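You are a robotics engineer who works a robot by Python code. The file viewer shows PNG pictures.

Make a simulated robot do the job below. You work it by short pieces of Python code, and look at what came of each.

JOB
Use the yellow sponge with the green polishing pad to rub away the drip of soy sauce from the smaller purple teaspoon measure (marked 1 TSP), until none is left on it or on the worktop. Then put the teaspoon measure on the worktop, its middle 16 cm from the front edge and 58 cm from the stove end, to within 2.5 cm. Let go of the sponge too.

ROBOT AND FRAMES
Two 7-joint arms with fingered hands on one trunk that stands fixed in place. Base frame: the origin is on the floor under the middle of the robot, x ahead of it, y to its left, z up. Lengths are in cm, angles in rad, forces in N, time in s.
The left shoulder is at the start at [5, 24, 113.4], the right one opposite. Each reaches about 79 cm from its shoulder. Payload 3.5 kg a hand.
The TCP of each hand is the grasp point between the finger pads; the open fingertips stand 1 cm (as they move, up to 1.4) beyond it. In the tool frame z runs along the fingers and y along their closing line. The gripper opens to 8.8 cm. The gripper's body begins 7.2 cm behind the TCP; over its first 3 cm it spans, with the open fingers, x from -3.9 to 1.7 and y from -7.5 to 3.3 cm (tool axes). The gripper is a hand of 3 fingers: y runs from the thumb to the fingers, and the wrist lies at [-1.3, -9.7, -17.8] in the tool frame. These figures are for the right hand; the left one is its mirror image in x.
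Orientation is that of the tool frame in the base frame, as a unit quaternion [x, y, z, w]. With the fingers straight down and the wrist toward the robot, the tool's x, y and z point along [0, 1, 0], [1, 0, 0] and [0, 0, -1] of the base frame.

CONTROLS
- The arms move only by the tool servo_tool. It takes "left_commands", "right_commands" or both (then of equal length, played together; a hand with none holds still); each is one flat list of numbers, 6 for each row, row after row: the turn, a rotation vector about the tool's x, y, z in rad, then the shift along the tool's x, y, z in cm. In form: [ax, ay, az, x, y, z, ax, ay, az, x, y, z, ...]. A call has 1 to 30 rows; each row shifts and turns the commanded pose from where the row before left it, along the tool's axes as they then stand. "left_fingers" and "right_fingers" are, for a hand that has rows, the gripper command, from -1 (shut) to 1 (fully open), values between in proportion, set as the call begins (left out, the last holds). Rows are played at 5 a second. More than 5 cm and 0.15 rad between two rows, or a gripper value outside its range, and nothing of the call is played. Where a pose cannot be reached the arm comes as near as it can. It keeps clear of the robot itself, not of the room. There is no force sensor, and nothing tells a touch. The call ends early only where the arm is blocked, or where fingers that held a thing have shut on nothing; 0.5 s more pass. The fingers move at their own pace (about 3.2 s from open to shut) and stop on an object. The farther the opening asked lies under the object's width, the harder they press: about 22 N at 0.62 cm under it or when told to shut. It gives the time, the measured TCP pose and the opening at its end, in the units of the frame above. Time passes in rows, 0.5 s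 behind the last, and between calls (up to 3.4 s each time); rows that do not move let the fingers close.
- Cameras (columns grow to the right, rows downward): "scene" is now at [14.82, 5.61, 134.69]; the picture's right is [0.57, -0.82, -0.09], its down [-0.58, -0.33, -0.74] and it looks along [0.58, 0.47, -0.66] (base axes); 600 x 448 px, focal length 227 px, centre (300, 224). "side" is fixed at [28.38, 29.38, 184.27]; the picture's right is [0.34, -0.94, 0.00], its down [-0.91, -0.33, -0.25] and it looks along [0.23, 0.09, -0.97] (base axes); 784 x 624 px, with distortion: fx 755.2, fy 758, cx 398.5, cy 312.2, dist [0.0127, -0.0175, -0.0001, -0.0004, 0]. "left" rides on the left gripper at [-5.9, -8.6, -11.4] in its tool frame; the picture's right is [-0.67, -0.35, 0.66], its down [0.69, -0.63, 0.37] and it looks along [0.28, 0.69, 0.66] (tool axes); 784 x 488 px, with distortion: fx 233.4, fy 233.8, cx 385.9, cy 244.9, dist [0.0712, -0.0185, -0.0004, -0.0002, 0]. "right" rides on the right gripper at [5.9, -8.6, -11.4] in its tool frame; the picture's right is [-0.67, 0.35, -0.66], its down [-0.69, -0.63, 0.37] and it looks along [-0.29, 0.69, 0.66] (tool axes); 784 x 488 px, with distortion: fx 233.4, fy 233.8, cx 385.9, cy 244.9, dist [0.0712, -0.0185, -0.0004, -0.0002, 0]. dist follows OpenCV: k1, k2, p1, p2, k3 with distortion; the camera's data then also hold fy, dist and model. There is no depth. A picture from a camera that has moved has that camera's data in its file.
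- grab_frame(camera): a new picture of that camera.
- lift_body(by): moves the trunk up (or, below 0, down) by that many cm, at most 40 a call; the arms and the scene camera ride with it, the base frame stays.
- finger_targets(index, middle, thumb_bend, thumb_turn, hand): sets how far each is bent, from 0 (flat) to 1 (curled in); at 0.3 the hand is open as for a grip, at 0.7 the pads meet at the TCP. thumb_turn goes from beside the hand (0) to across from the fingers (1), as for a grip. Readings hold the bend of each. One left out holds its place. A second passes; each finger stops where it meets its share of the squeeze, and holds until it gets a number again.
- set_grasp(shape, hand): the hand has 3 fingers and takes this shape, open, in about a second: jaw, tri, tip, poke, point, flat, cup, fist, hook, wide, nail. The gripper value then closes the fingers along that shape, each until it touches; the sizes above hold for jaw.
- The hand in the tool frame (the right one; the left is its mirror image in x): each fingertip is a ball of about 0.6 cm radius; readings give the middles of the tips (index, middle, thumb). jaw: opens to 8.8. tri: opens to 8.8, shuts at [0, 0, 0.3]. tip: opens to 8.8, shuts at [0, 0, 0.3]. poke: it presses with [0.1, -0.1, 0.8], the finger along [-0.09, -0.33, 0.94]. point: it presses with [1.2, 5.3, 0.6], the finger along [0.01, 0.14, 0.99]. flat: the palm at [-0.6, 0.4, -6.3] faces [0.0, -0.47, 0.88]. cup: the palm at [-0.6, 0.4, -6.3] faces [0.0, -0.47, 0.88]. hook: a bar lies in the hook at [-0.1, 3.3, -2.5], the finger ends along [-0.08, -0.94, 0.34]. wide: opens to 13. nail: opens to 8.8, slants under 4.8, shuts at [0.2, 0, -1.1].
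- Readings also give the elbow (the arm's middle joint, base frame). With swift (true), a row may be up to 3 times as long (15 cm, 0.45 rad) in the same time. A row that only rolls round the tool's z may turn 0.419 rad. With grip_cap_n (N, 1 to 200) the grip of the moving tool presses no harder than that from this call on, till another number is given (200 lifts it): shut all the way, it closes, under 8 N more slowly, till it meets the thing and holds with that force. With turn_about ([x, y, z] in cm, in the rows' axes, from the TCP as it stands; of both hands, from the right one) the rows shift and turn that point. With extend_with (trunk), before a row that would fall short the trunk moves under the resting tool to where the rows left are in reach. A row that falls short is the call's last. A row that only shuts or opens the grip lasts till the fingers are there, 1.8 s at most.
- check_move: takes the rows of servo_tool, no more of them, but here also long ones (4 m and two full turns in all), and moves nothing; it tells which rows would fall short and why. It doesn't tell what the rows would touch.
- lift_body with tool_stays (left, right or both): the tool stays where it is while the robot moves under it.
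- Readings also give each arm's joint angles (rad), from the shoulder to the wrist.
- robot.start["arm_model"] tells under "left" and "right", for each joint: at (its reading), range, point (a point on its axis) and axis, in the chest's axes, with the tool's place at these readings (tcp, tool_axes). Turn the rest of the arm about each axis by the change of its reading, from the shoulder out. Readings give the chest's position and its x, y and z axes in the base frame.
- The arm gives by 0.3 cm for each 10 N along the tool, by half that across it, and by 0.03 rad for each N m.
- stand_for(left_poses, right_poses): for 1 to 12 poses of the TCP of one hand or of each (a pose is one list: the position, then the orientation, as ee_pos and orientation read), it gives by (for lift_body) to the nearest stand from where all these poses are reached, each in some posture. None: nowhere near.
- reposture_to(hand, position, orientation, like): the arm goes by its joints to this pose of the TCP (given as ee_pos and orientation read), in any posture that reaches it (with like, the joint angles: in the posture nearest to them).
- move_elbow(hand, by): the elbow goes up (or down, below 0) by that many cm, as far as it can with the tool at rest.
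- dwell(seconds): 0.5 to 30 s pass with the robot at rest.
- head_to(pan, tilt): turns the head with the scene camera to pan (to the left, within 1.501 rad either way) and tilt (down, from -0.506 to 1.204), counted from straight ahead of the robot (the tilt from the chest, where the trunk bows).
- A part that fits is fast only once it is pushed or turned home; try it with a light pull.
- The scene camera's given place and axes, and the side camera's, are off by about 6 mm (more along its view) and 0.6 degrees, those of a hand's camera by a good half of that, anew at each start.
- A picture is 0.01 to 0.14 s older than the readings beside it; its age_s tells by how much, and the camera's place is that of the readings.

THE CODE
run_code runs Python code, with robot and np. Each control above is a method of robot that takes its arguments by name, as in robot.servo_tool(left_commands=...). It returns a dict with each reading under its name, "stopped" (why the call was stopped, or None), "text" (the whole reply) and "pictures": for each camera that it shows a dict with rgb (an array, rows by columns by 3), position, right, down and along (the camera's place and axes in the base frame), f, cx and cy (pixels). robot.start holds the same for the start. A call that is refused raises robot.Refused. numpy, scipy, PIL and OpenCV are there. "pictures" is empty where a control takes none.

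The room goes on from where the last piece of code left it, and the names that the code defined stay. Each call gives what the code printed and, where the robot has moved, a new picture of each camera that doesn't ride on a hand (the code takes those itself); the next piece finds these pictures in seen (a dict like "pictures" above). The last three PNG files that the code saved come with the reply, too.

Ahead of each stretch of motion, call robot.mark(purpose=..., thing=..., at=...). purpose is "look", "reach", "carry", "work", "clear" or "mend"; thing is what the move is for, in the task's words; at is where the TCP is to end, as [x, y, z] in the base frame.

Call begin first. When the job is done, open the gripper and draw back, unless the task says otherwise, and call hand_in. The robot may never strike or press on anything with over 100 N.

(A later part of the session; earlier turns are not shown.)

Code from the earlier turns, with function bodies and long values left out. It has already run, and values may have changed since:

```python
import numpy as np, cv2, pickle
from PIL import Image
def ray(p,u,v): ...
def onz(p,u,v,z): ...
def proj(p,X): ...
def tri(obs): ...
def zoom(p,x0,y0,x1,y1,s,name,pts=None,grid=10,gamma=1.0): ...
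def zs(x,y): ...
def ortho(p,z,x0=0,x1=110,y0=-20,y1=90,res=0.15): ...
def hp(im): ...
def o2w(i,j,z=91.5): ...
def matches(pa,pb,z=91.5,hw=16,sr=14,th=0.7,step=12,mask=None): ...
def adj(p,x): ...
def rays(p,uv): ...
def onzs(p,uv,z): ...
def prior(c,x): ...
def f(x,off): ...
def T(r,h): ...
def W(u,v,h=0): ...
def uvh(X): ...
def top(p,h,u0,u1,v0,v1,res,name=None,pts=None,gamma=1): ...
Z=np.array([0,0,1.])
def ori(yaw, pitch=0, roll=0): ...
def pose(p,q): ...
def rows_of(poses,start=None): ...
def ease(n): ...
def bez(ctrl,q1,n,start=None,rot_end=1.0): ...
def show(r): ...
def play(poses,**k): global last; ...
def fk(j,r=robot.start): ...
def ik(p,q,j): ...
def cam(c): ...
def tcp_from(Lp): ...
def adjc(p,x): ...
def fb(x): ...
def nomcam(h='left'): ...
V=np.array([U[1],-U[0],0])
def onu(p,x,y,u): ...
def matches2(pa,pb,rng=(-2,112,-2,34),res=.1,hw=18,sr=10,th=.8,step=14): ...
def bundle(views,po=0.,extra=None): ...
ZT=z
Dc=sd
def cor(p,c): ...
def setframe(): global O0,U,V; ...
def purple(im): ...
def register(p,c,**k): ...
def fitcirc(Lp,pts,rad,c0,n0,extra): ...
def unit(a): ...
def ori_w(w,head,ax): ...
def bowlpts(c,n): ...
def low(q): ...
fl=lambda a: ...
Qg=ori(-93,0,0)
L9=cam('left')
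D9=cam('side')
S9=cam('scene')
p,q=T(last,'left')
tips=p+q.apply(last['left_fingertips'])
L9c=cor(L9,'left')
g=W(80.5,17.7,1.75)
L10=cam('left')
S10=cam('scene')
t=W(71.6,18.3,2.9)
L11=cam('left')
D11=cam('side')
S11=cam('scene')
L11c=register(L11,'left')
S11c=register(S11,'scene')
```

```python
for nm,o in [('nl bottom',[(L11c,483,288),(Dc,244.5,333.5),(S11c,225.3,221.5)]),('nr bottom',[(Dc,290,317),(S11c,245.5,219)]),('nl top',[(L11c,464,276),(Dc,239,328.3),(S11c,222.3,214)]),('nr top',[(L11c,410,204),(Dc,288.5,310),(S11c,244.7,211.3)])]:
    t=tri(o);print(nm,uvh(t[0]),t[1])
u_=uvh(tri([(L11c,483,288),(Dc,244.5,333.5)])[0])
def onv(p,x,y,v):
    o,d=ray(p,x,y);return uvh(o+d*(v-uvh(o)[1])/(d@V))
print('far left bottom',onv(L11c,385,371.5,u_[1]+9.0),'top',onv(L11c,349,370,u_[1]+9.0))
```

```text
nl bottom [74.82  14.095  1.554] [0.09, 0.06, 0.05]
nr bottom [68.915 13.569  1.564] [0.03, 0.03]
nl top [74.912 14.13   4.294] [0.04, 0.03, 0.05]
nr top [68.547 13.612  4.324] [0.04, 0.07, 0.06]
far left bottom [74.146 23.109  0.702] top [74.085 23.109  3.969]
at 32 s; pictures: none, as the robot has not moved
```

```python
hw=1.33;cu,cv=72,18.3
robot.mark(purpose='work',thing='drip of soy sauce',at=fl(W(cu,cv,hw)))
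path=[(W(71.7,18.3,2.3),Qg),(W(71.9,18.3,1.6),Qg)]
for k in range(24):
    a=2*np.pi*k/8+np.pi*.25;s=min(1,(k+1)/4)
    path.append((W(cu+2.2*s*np.cos(a),cv+2.6*s*np.sin(a),hw),Qg))
path=path[:-1]+[(W(u,v,hw),Qg) for u,v in [(75.3,17.0),(77,17.2),(78.3,17.2),(79,17.2)]]
r=play(path)
L12=cam('left');D12=cam('side');S12=cam('scene')
zoom(L12,280,140,560,440,4,'a.png',gamma=.7,grid=20)
zoom(S12,180,160,275,240,12,'c.png',gamma=.7)
top(cor(D12,'side'),0,60,90,6,30,.025,'b.png')
```

```text
t 38.1 stop None uvh [78.965 17.034  1.724] err [-0.035 -0.166  0.394] rot [-0.001  0.004  0.   ] open 3.5 tips [[-0.55, 2.6, 0.45], [0.95, 2.51, 0.39], [0.06, -2.54, 0.26]] 
  j [0.206, 1.234, 0.41, 1.166, 2.337, -1.979, -0.565] elbow [94.998 -9.127 13.634] chest [1.82, 0.3, 113.92]
at 38 s; pictures: scene, side, a.png, c.png, b.png
```

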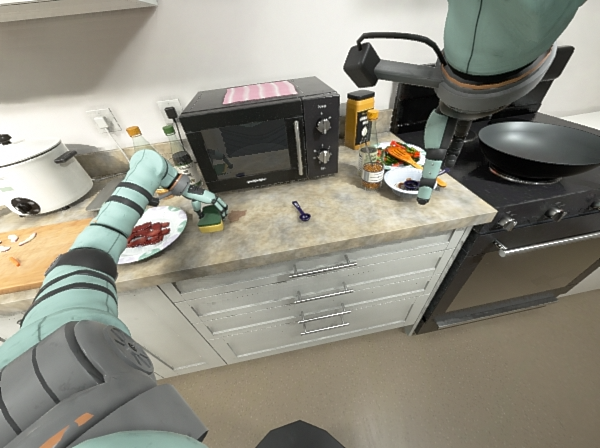

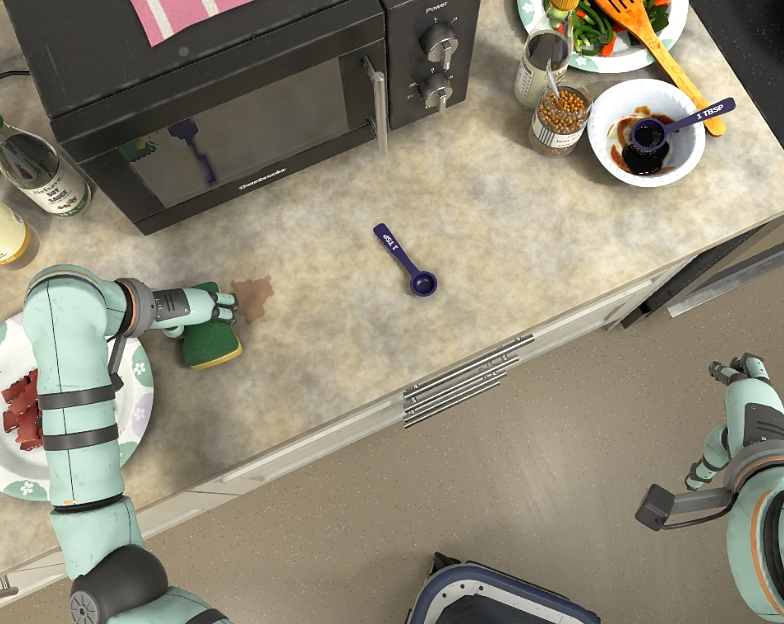

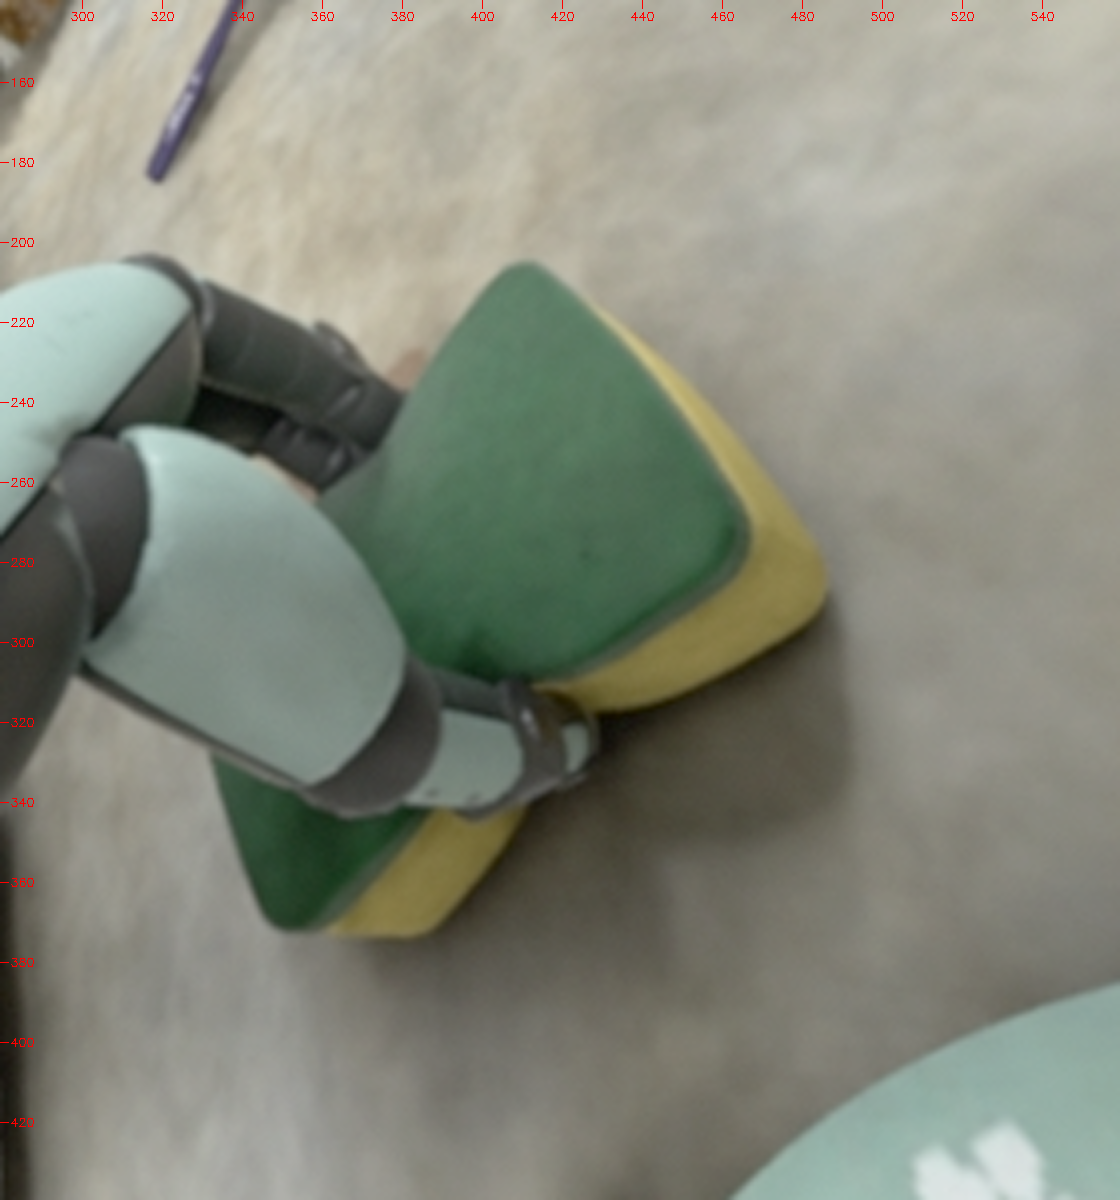

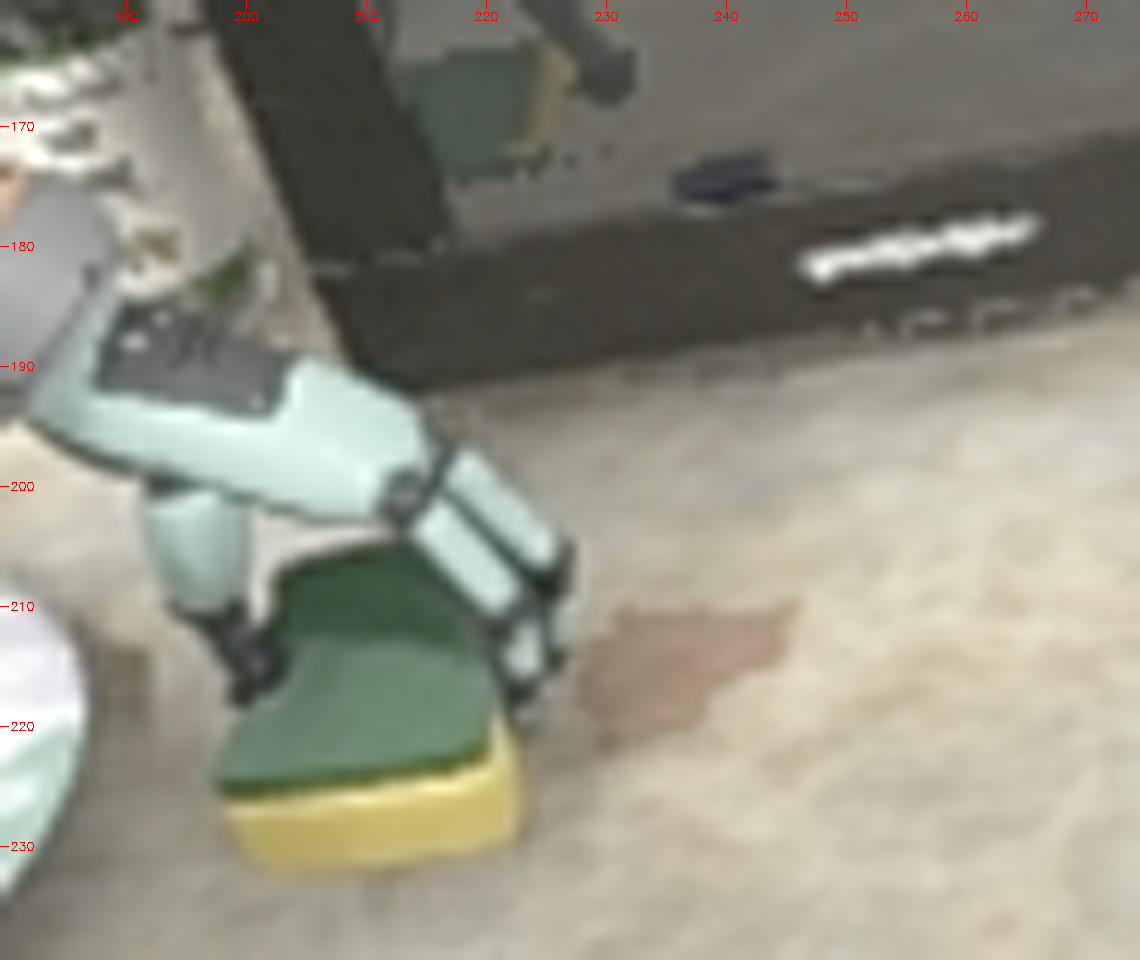

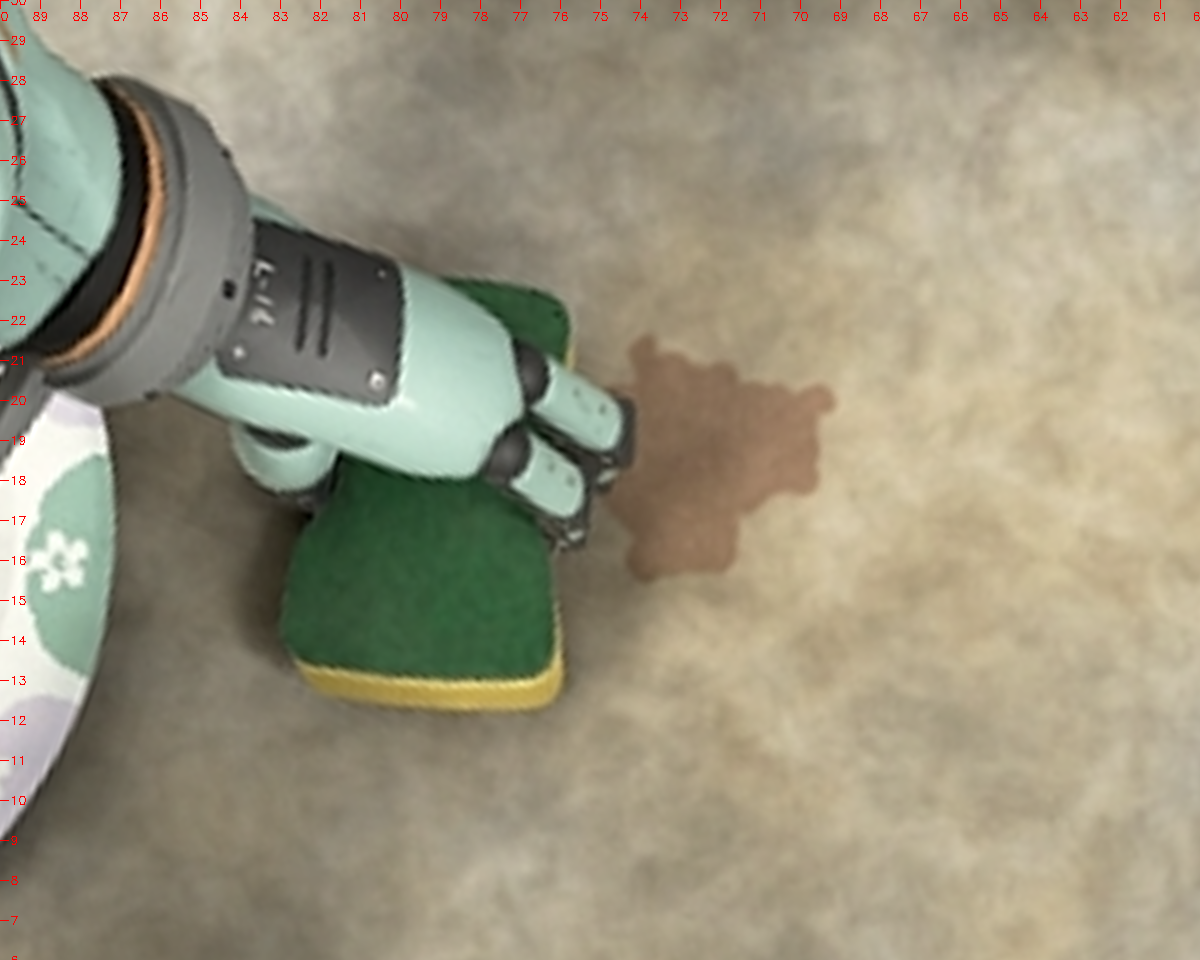

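```python
hw=1.15;cu,cv=72,18.6
robot.mark(purpose='work',thing='drip of soy sauce',at=fl(W(cu,cv,hw)))
def circ(k0,k1,ru=1.9,rv=2.7,n=7): return [(W(cu+ru*np.cos(2*np.pi*k/n),cv+rv*np.sin(2*np.pi*k/n),hw),Qg) for k in range(k0,k1)]
path=[(W(u,v,hw),Qg) for u,v in [(78,17.4),(76.3,18),(74.6,19.2)]]+circ(1,42)+[(W(u,v,hw),Qg) for u,v in [(75.3,16.8),(77.3,16.8),(79,16.7),(80,16.6)]]
r=play(path[:24]);r=play(path[24:])
L13=cam('left');D13=cam('side');S13=cam('scene')
zoom(L13,280,140,560,440,4,'a.png',gamma=.7,grid=20)
zoom(S13,180,160,275,240,12,'c.png',gamma=.7)
top(cor(D13,'side'),0,60,90,6,30,.025,'b.png')
```

```text
t 43.3 stop None uvh [73.79  18.381  1.454] err [-0.11  -0.219  0.304] rot [-0.004  0.     0.   ] open 3.5 tips [[-0.55, 2.6, 0.45], [0.98, 2.51, 0.38], [0.06, -2.51, 0.22]] 
  j [0.384, 1.204, 0.267, 1.136, 2.262, -1.936, -0.525] elbow [91.626 -7.321 13.634] chest [1.82, 0.1, 113.86]
t 48.5 stop None uvh [79.92  16.602  1.404] err [-0.08   0.002  0.254] rot [-0.002 -0.001 -0.002] open 3.44 tips [[-0.55, 2.6, 0.45], [0.92, 2.64, 0.37], [0.12, -2.34, 0.25]] 
  j [0.145, 1.251, 0.426, 1.18, 2.367, -1.955, -0.59] elbow [95.775 -9.566 13.874] chest [1.8, 0.15, 113.87]
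at 49 s; pictures: scene, side, a.png, c.png, b.png
```

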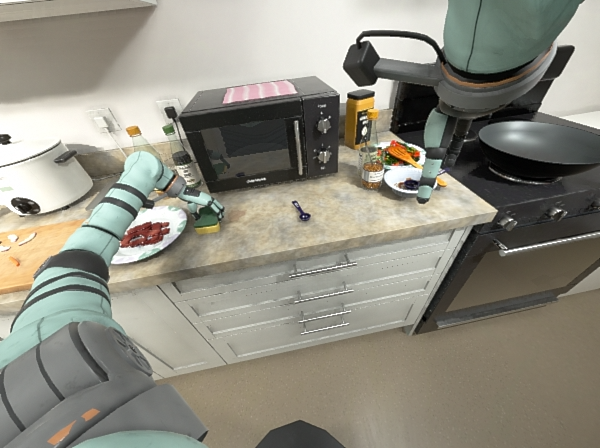

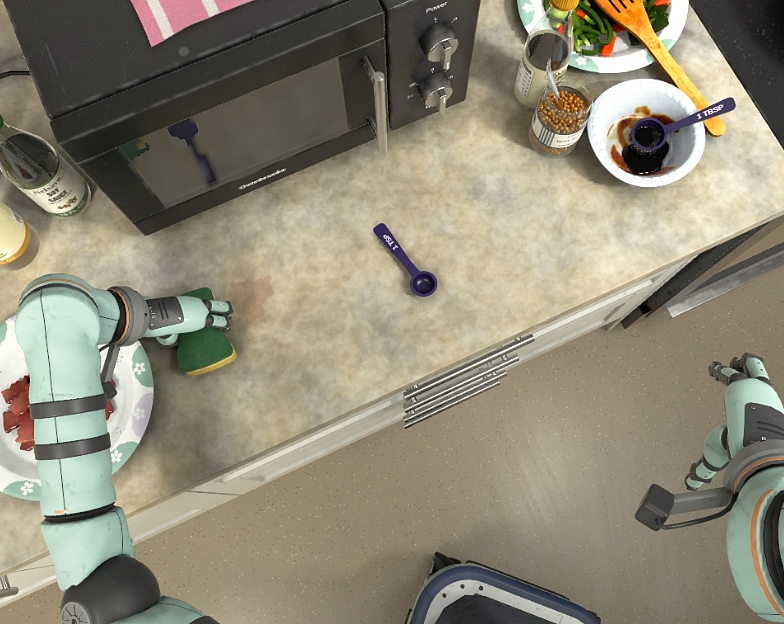

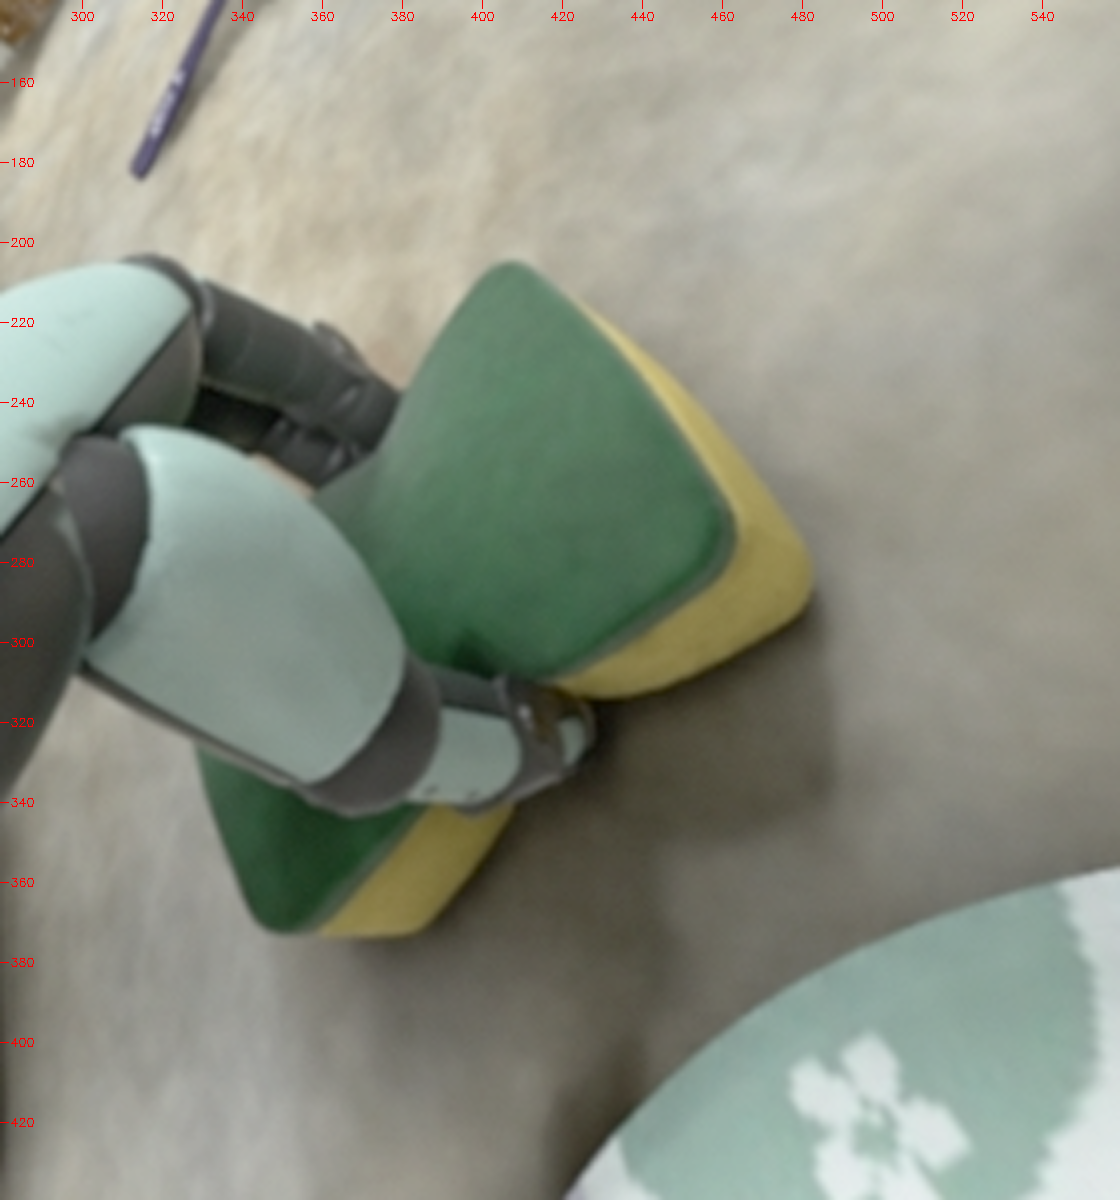

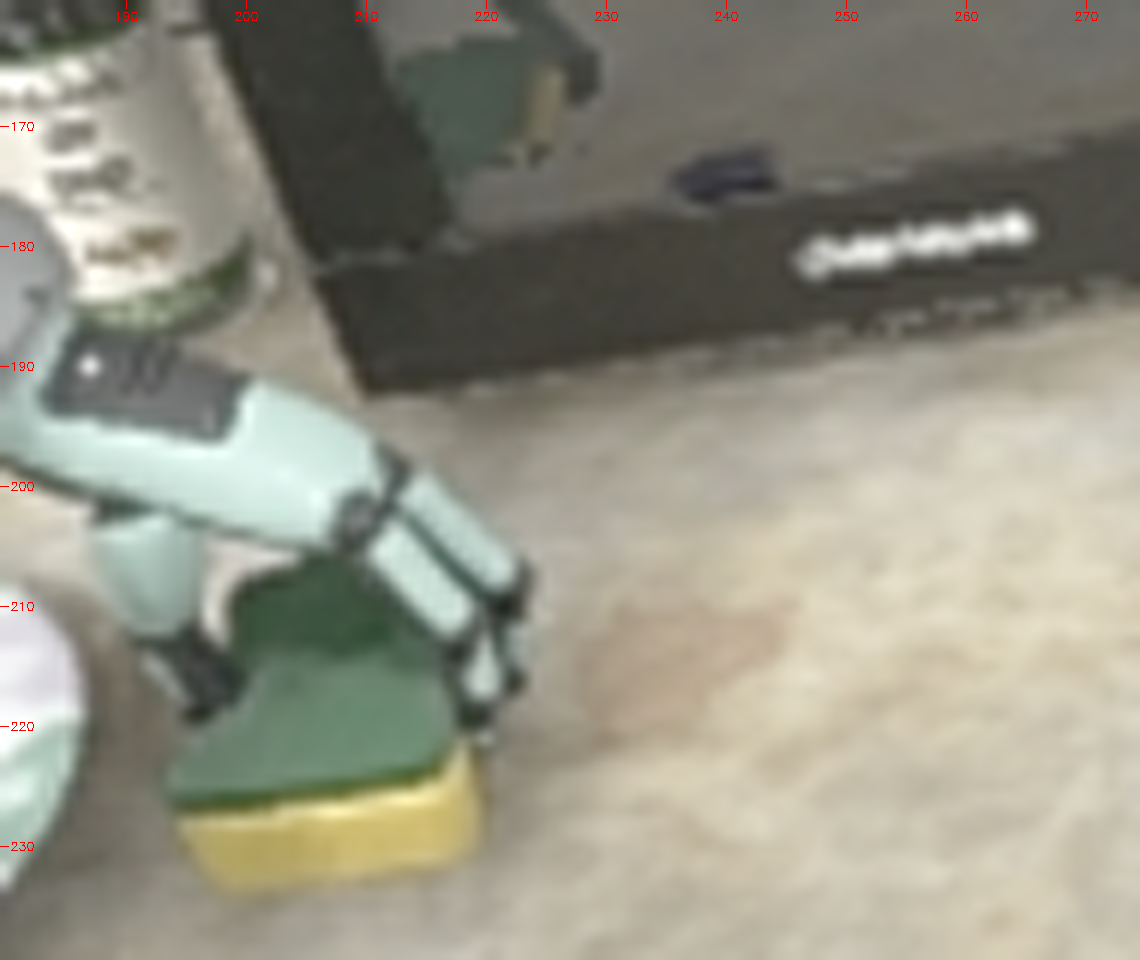

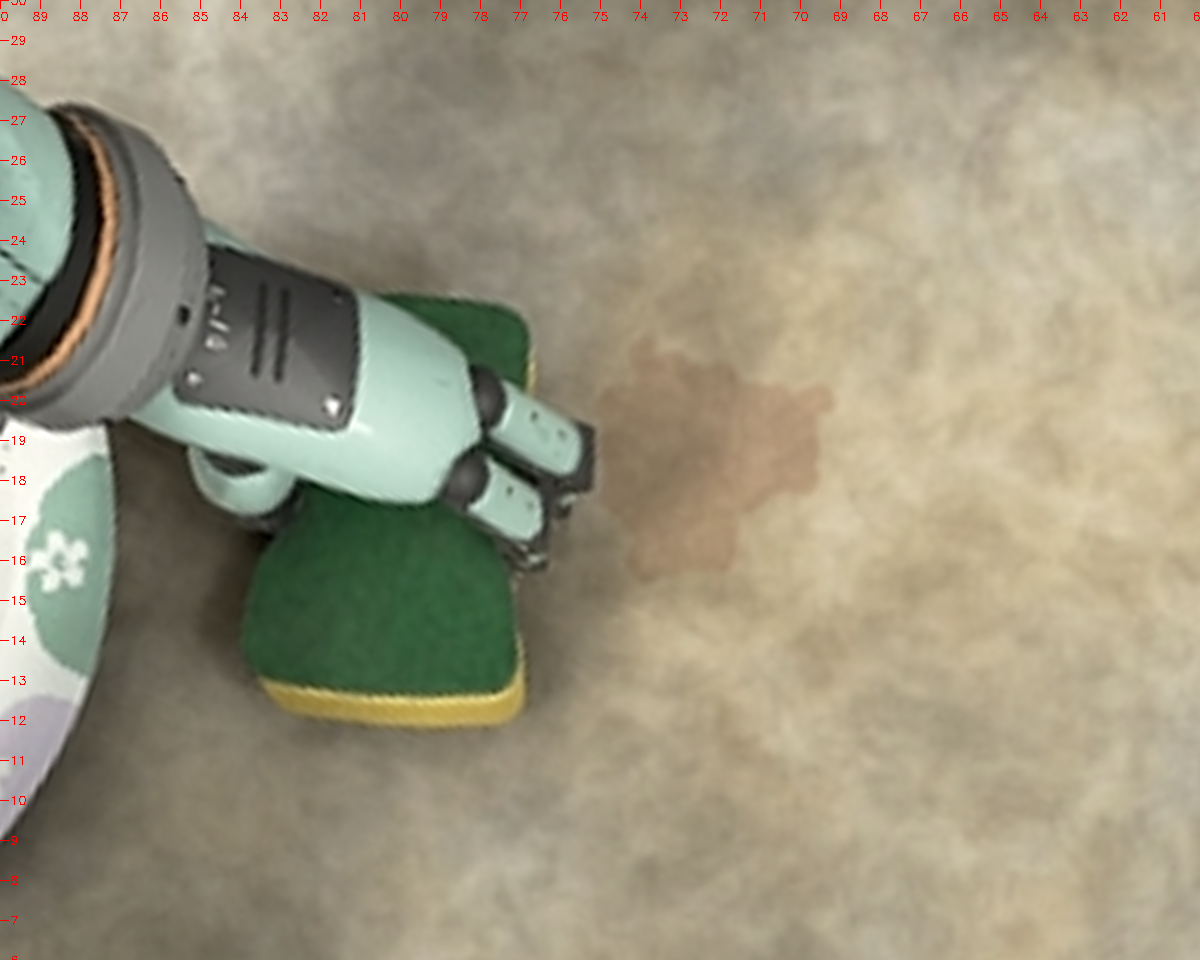

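```python
def lin(p,rng=(62,84,10,28),res=.05): return (top(cor(p,'side'),0,*rng,res)/255.)**2.2
def pink(p,**k):
    a=np.log(lin(p,**k)+1e-3);return cv2.GaussianBlur(a[...,0]-a[...,1]-.42*(a[...,1]-a[...,2]),(0,0),3)
ims=[]
for p in (D12,D13):
    k=pink(p);a=lin(p)
    def at(im,u,v): i,j=int((28-v)/.05),int((84-u)/.05);return im[i-4:i+5,j-4:j+5].mean((0,1))
    print([round(float(at(k,u,v)),3) for u,v in [(70,19.5),(71,18.5),(72.5,18.5),(74,19),(73,16.3),(73.5,20.6),(68.5,19),(71,15),(71,22)]],at(a,70,18.5)/at(a,69,18.5))
    ims.append(np.clip((k+.1)*400,0,255).astype(np.uint8))
Image.fromarray(np.hstack(ims)).save('a.png')
```

```text
[0.258, 0.257, 0.27, 0.142, 0.245, 0.251, -0.011, -0.005, -0.006] [0.599 0.436 0.404]
[0.136, 0.149, 0.145, 0.107, 0.12, 0.143, -0.01, -0.01, -0.013] [0.746 0.618 0.591]
at 49 s; pictures: a.png
```

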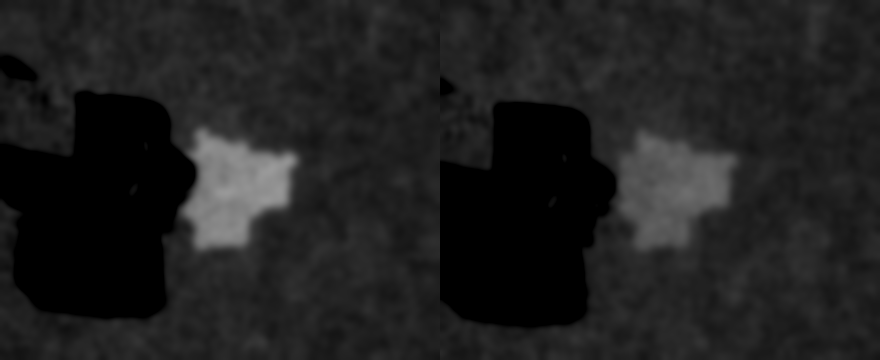

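```python
hw=1.03;cu,cv=71.8,18.5
robot.mark(purpose='work',thing='drip of soy sauce',at=fl(W(cu,cv,hw)))
path=[(W(u,v,hw),Qg) for u,v in [(78.6,17.0),(76.5,17.9),(74.4,19.3)]]+circ(1,83,2.0,3.0)+[(W(u,v,hw),Qg) for u,v in [(73.8,15.6),(76.5,16.0),(78.8,16.3),(80.2,16.4)]]
for i in range(0,len(path),30):
    r=play(path[i:i+30])
    if r['stopped']: break
L14=cam('left');D14=cam('side');S14=cam('scene')
def report(p):
    k=pink(p);print([round(float(at(k,u,v)),3) for u,v in [(70,19.5),(71,18.5),(72.5,18.5),(74,19),(73,16.3),(73.5,20.6),(68.5,19),(71,15),(71,22)]])
    Image.fromarray(np.clip((k+.1)*900,0,255).astype(np.uint8)).resize((880,720)).save('c.png')
report(D14)
zoom(L14,280,140,560,440,4,'a.png',gamma=.7,grid=20)
top(cor(D14,'side'),0,60,90,6,30,.025,'b.png')
```

```text
t 55.0 stop None uvh [72.869 15.992  1.404] err [-0.178 -0.163  0.374] rot [-0.002 -0.001 -0.002] open 3.44 tips [[-0.55, 2.6, 0.45], [0.92, 2.64, 0.37], [0.12, -2.34, 0.25]] 
  j [0.272, 1.208, 0.302, 1.299, 2.262, -1.862, -0.471] elbow [93.739 -8.377 13.134] chest [1.82, 0.07, 113.85]
t 61.4 stop None uvh [72.753 20.708  1.284] err [-0.294 -0.137  0.254] rot [-0.001 -0.003 -0.002] open 3.51 tips [[-0.55, 2.6, 0.45], [0.96, 2.44, 0.36], [0.02, -2.5, 0.25]] 
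  j [0.552, 1.215, 0.129, 0.953, 2.251, -1.932, -0.607] elbow [89.188 -5.474 14.914] chest [1.89, 0.09, 114.0]
t 67.7 stop None uvh [79.99  16.29   1.314] err [-0.21  -0.11   0.284] rot [-0.003  0.003 -0.002] open 3.44 tips [[-0.53, 2.76, 0.39], [0.82, 2.58, 0.34], [0.16, -2.34, 0.31]] 
  j [0.122, 1.274, 0.398, 1.183, 2.386, -1.908, -0.62] elbow [96.263 -9.913 15.004] chest [1.87, 0.1, 113.99]
[0.001, -0.003, 0.019, -0.012, -0.015, 0.014, -0.01, -0.008, 0.007]
at 68 s; pictures: scene, side, c.png, a.png, b.png
```

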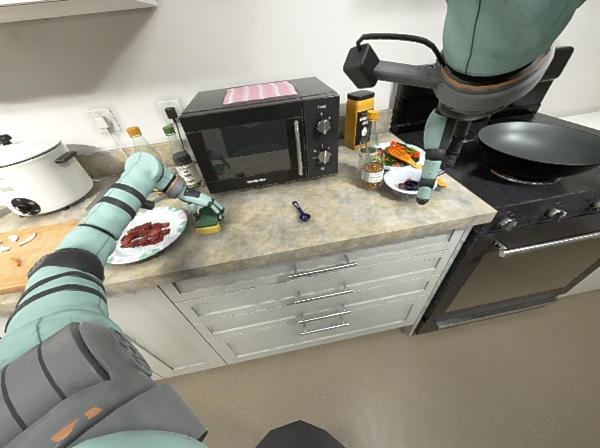

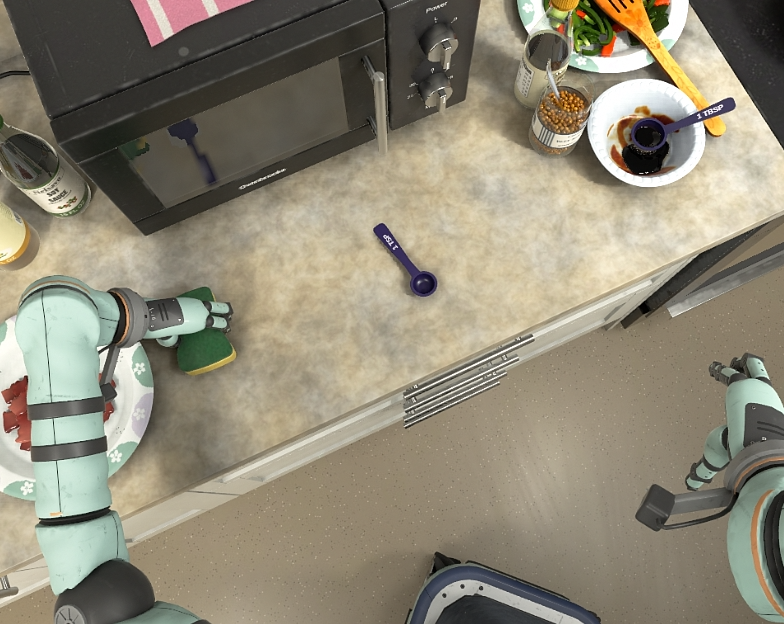

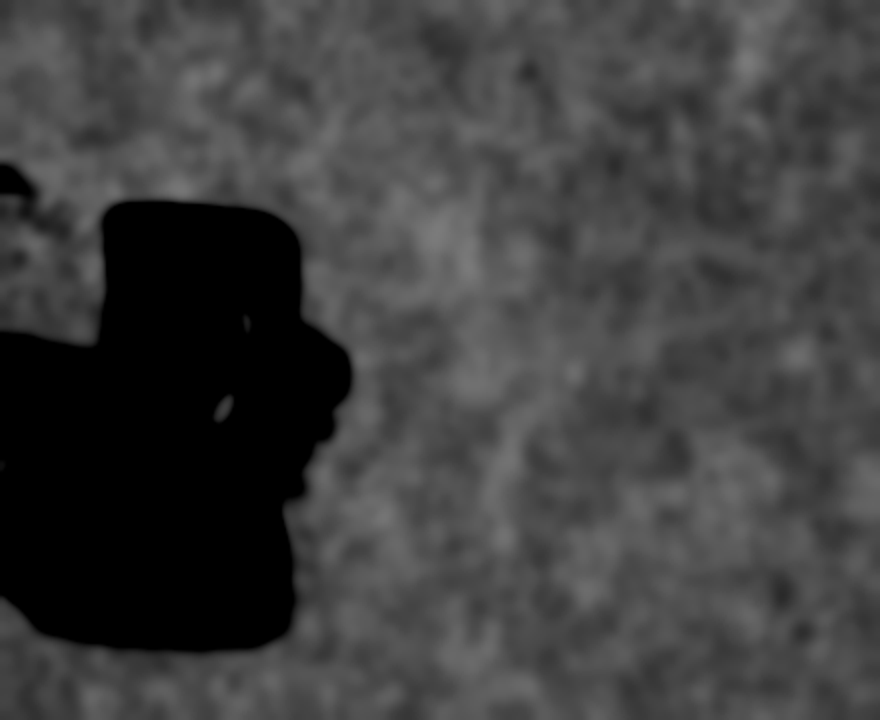

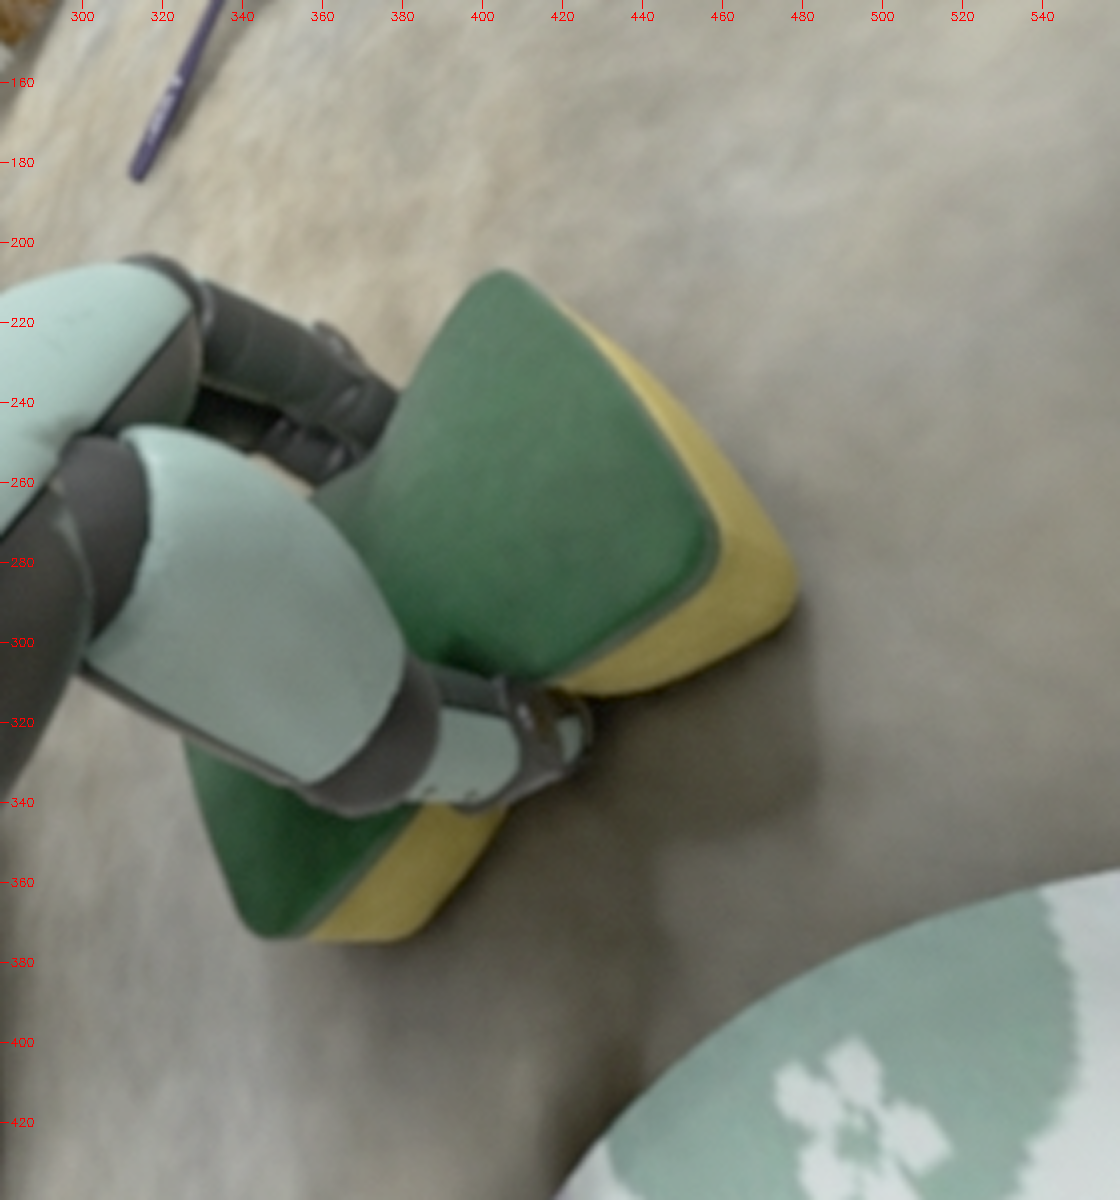

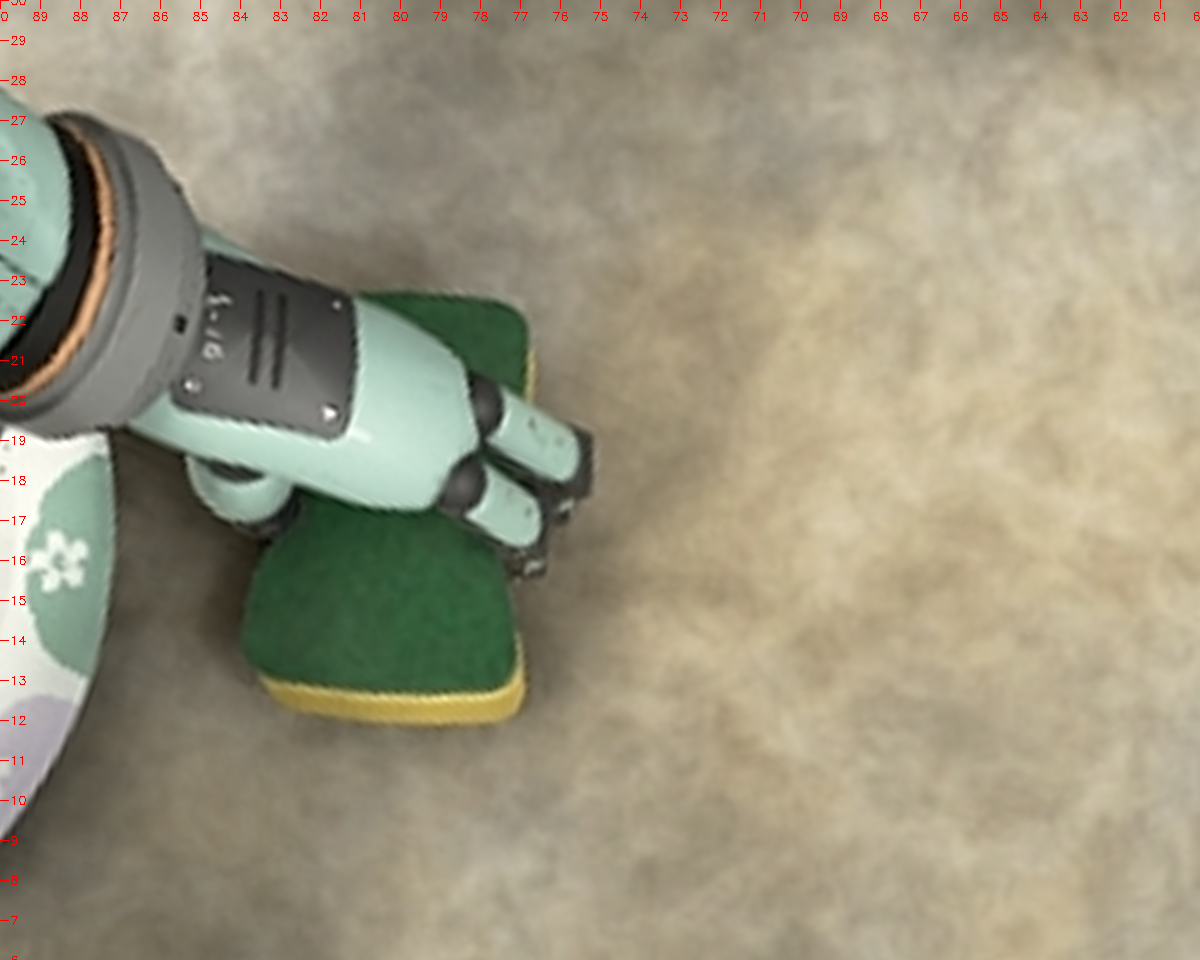

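```python
k13=pink(D13);m=(k13>.07).astype(np.uint8);m[:,:185]=0
inn=cv2.erode(m,np.ones((5,5)))>0;ring=(cv2.dilate(m,np.ones((31,31)))>0)&~(cv2.dilate(m,np.ones((11,11)))>0);ring[:,:185]=False
k14=pink(D14);d=k14[inn].mean()-k14[ring].mean();print('inside-ring',k13[inn].mean()-k13[ring].mean(),d)
assert d<.01
bc=uvh(onz(Dc,*proj(Dc,W(51.8,10.7,.7))[0],ZT+1.24));he=uvh(onz(Dc,*proj(Dc,W(53.88,20.4,.7))[0],ZT+.25))
ax=unit((he-bc)[:2]);hd=np.degrees(np.arctan2(*ax));gs=bc[:2]+ax*4.1;print(bc,he,hd,gs)
robot.mark(purpose='clear',thing='yellow sponge',at=fl(W(80.3,16.4,5.5)))
r=play([(W(80.3,16.4,1.5),Qg)]*2,left_fingers=.85)
Qp=ori(-90+hd,0,0)
if r['left_opening']>7.2:
    robot.mark(purpose='reach',thing='purple teaspoon measure',at=fl(W(*gs,1.35)))
    up=[(W(80.3,16.4,h),Qg) for h in (2.2,3.5,5.0)]
    t=W(*gs,3.2)
    r=play(up+bez([W(79,16.3,9),W(gs[0]+1,gs[1],9),t],Qp,14,start=up[-1])[1:])
    L15=cam('left');D15=cam('side');S15=cam('scene')
    zoom(L15,300,150,560,400,4,'a.png',gamma=.6,grid=20)
```

```text
inside-ring 0.12706954138160487 -3.164701154586419e-05
[51.884 10.562  1.24 ] [53.824 20.561  0.25 ] 10.98219641035547 [52.665 14.587]
t 68.5 stop None uvh [80.28  16.368  1.604] err [-0.02  -0.032  0.104] rot [-0. -0.  0.] open 8.09 tips [[-0.57, 4.75, 0.28], [0.88, 4.61, 0.3], [-0.01, -4.77, 0.22]] 
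  j [0.113, 1.283, 0.403, 1.19, 2.391, -1.911, -0.613] elbow [96.383 -9.821 14.744] chest [1.86, 0.23, 113.79]
t 71.9 stop None uvh [52.567 14.415  3.444] err [-0.098 -0.172  0.244] rot [ 0.004 -0.003 -0.   ] open 8.02 tips [[-0.56, 4.35, 0.38], [0.94, 4.72, 0.43], [0.0, -4.67, 0.27]] 
  j [0.738, 1.11, -0.197, 1.45, 1.852, -1.538, 0.059] elbow [84.006 -3.766 13.864] chest [1.99, 0.33, 113.67]
at 72 s; pictures: scene, side, a.png
```

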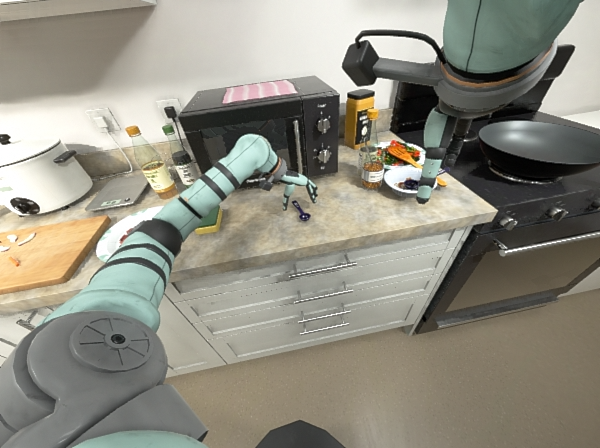

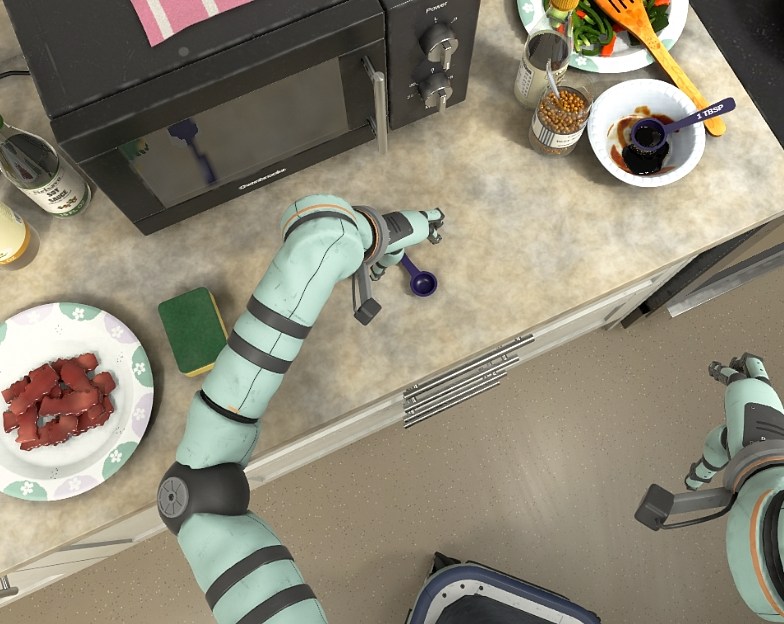

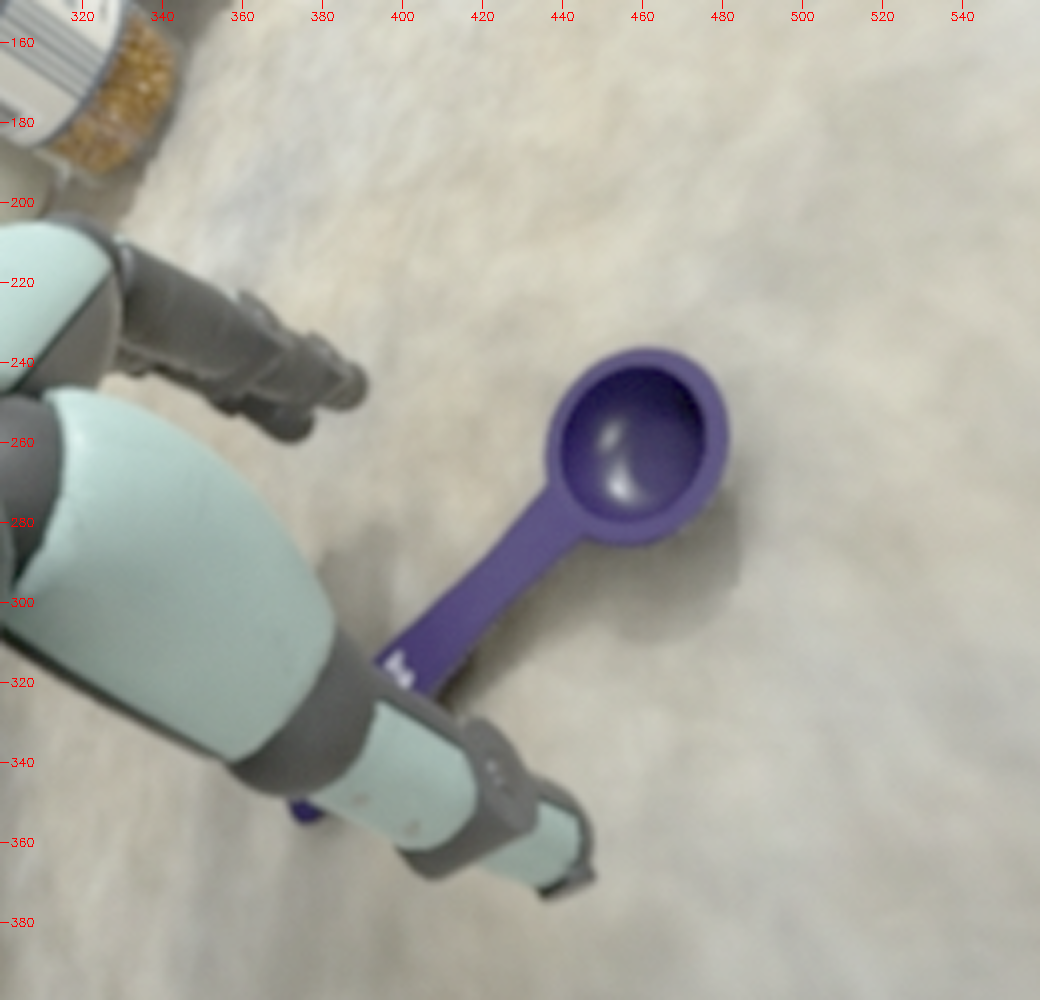

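```python
Qp=ori(-90+hd,-2,-3)
g=W(gs[0]+.05,gs[1]+.05,1.15)
robot.mark(purpose='reach',thing='purple teaspoon measure',at=fl(g))
r=play(bez([g],Qp,6),left_fingers=-.55)
L16=cam('left');D16=cam('side');L16c=register(L16,'left')
p,q=T(last,'left');tips=p+q.apply(last['left_fingertips']);print(uvh(tips))
zoom(L16c,340,200,520,360,7,'a.png',proj(L16c,tips),gamma=.6)
zoom(D16,360,200,460,305,10,'b.png',proj(Dc,tips),gamma=.7)
```

```text
t 73.6 stop None uvh [52.56  14.352  1.344] err [-0.155 -0.285  0.194] rot [ 0.002  0.003 -0.001] open 2.02 tips [[-0.47, 1.65, 0.29], [0.89, 1.58, 0.29], [-0.06, -1.46, 0.19]] 
  j [0.696, 1.073, -0.171, 1.412, 1.861, -1.492, -0.003] elbow [83.949 -4.388 12.414] chest [1.98, 0.32, 113.68]
226 [ 0.117  0.003 -0.021  0.001 -0.001 -0.001]
[[50.84  14.194  1.131]
 [51.167 15.515  1.062]
 [53.973 14.006  1.109]]
at 74 s; pictures: scene, side, a.png, b.png
```

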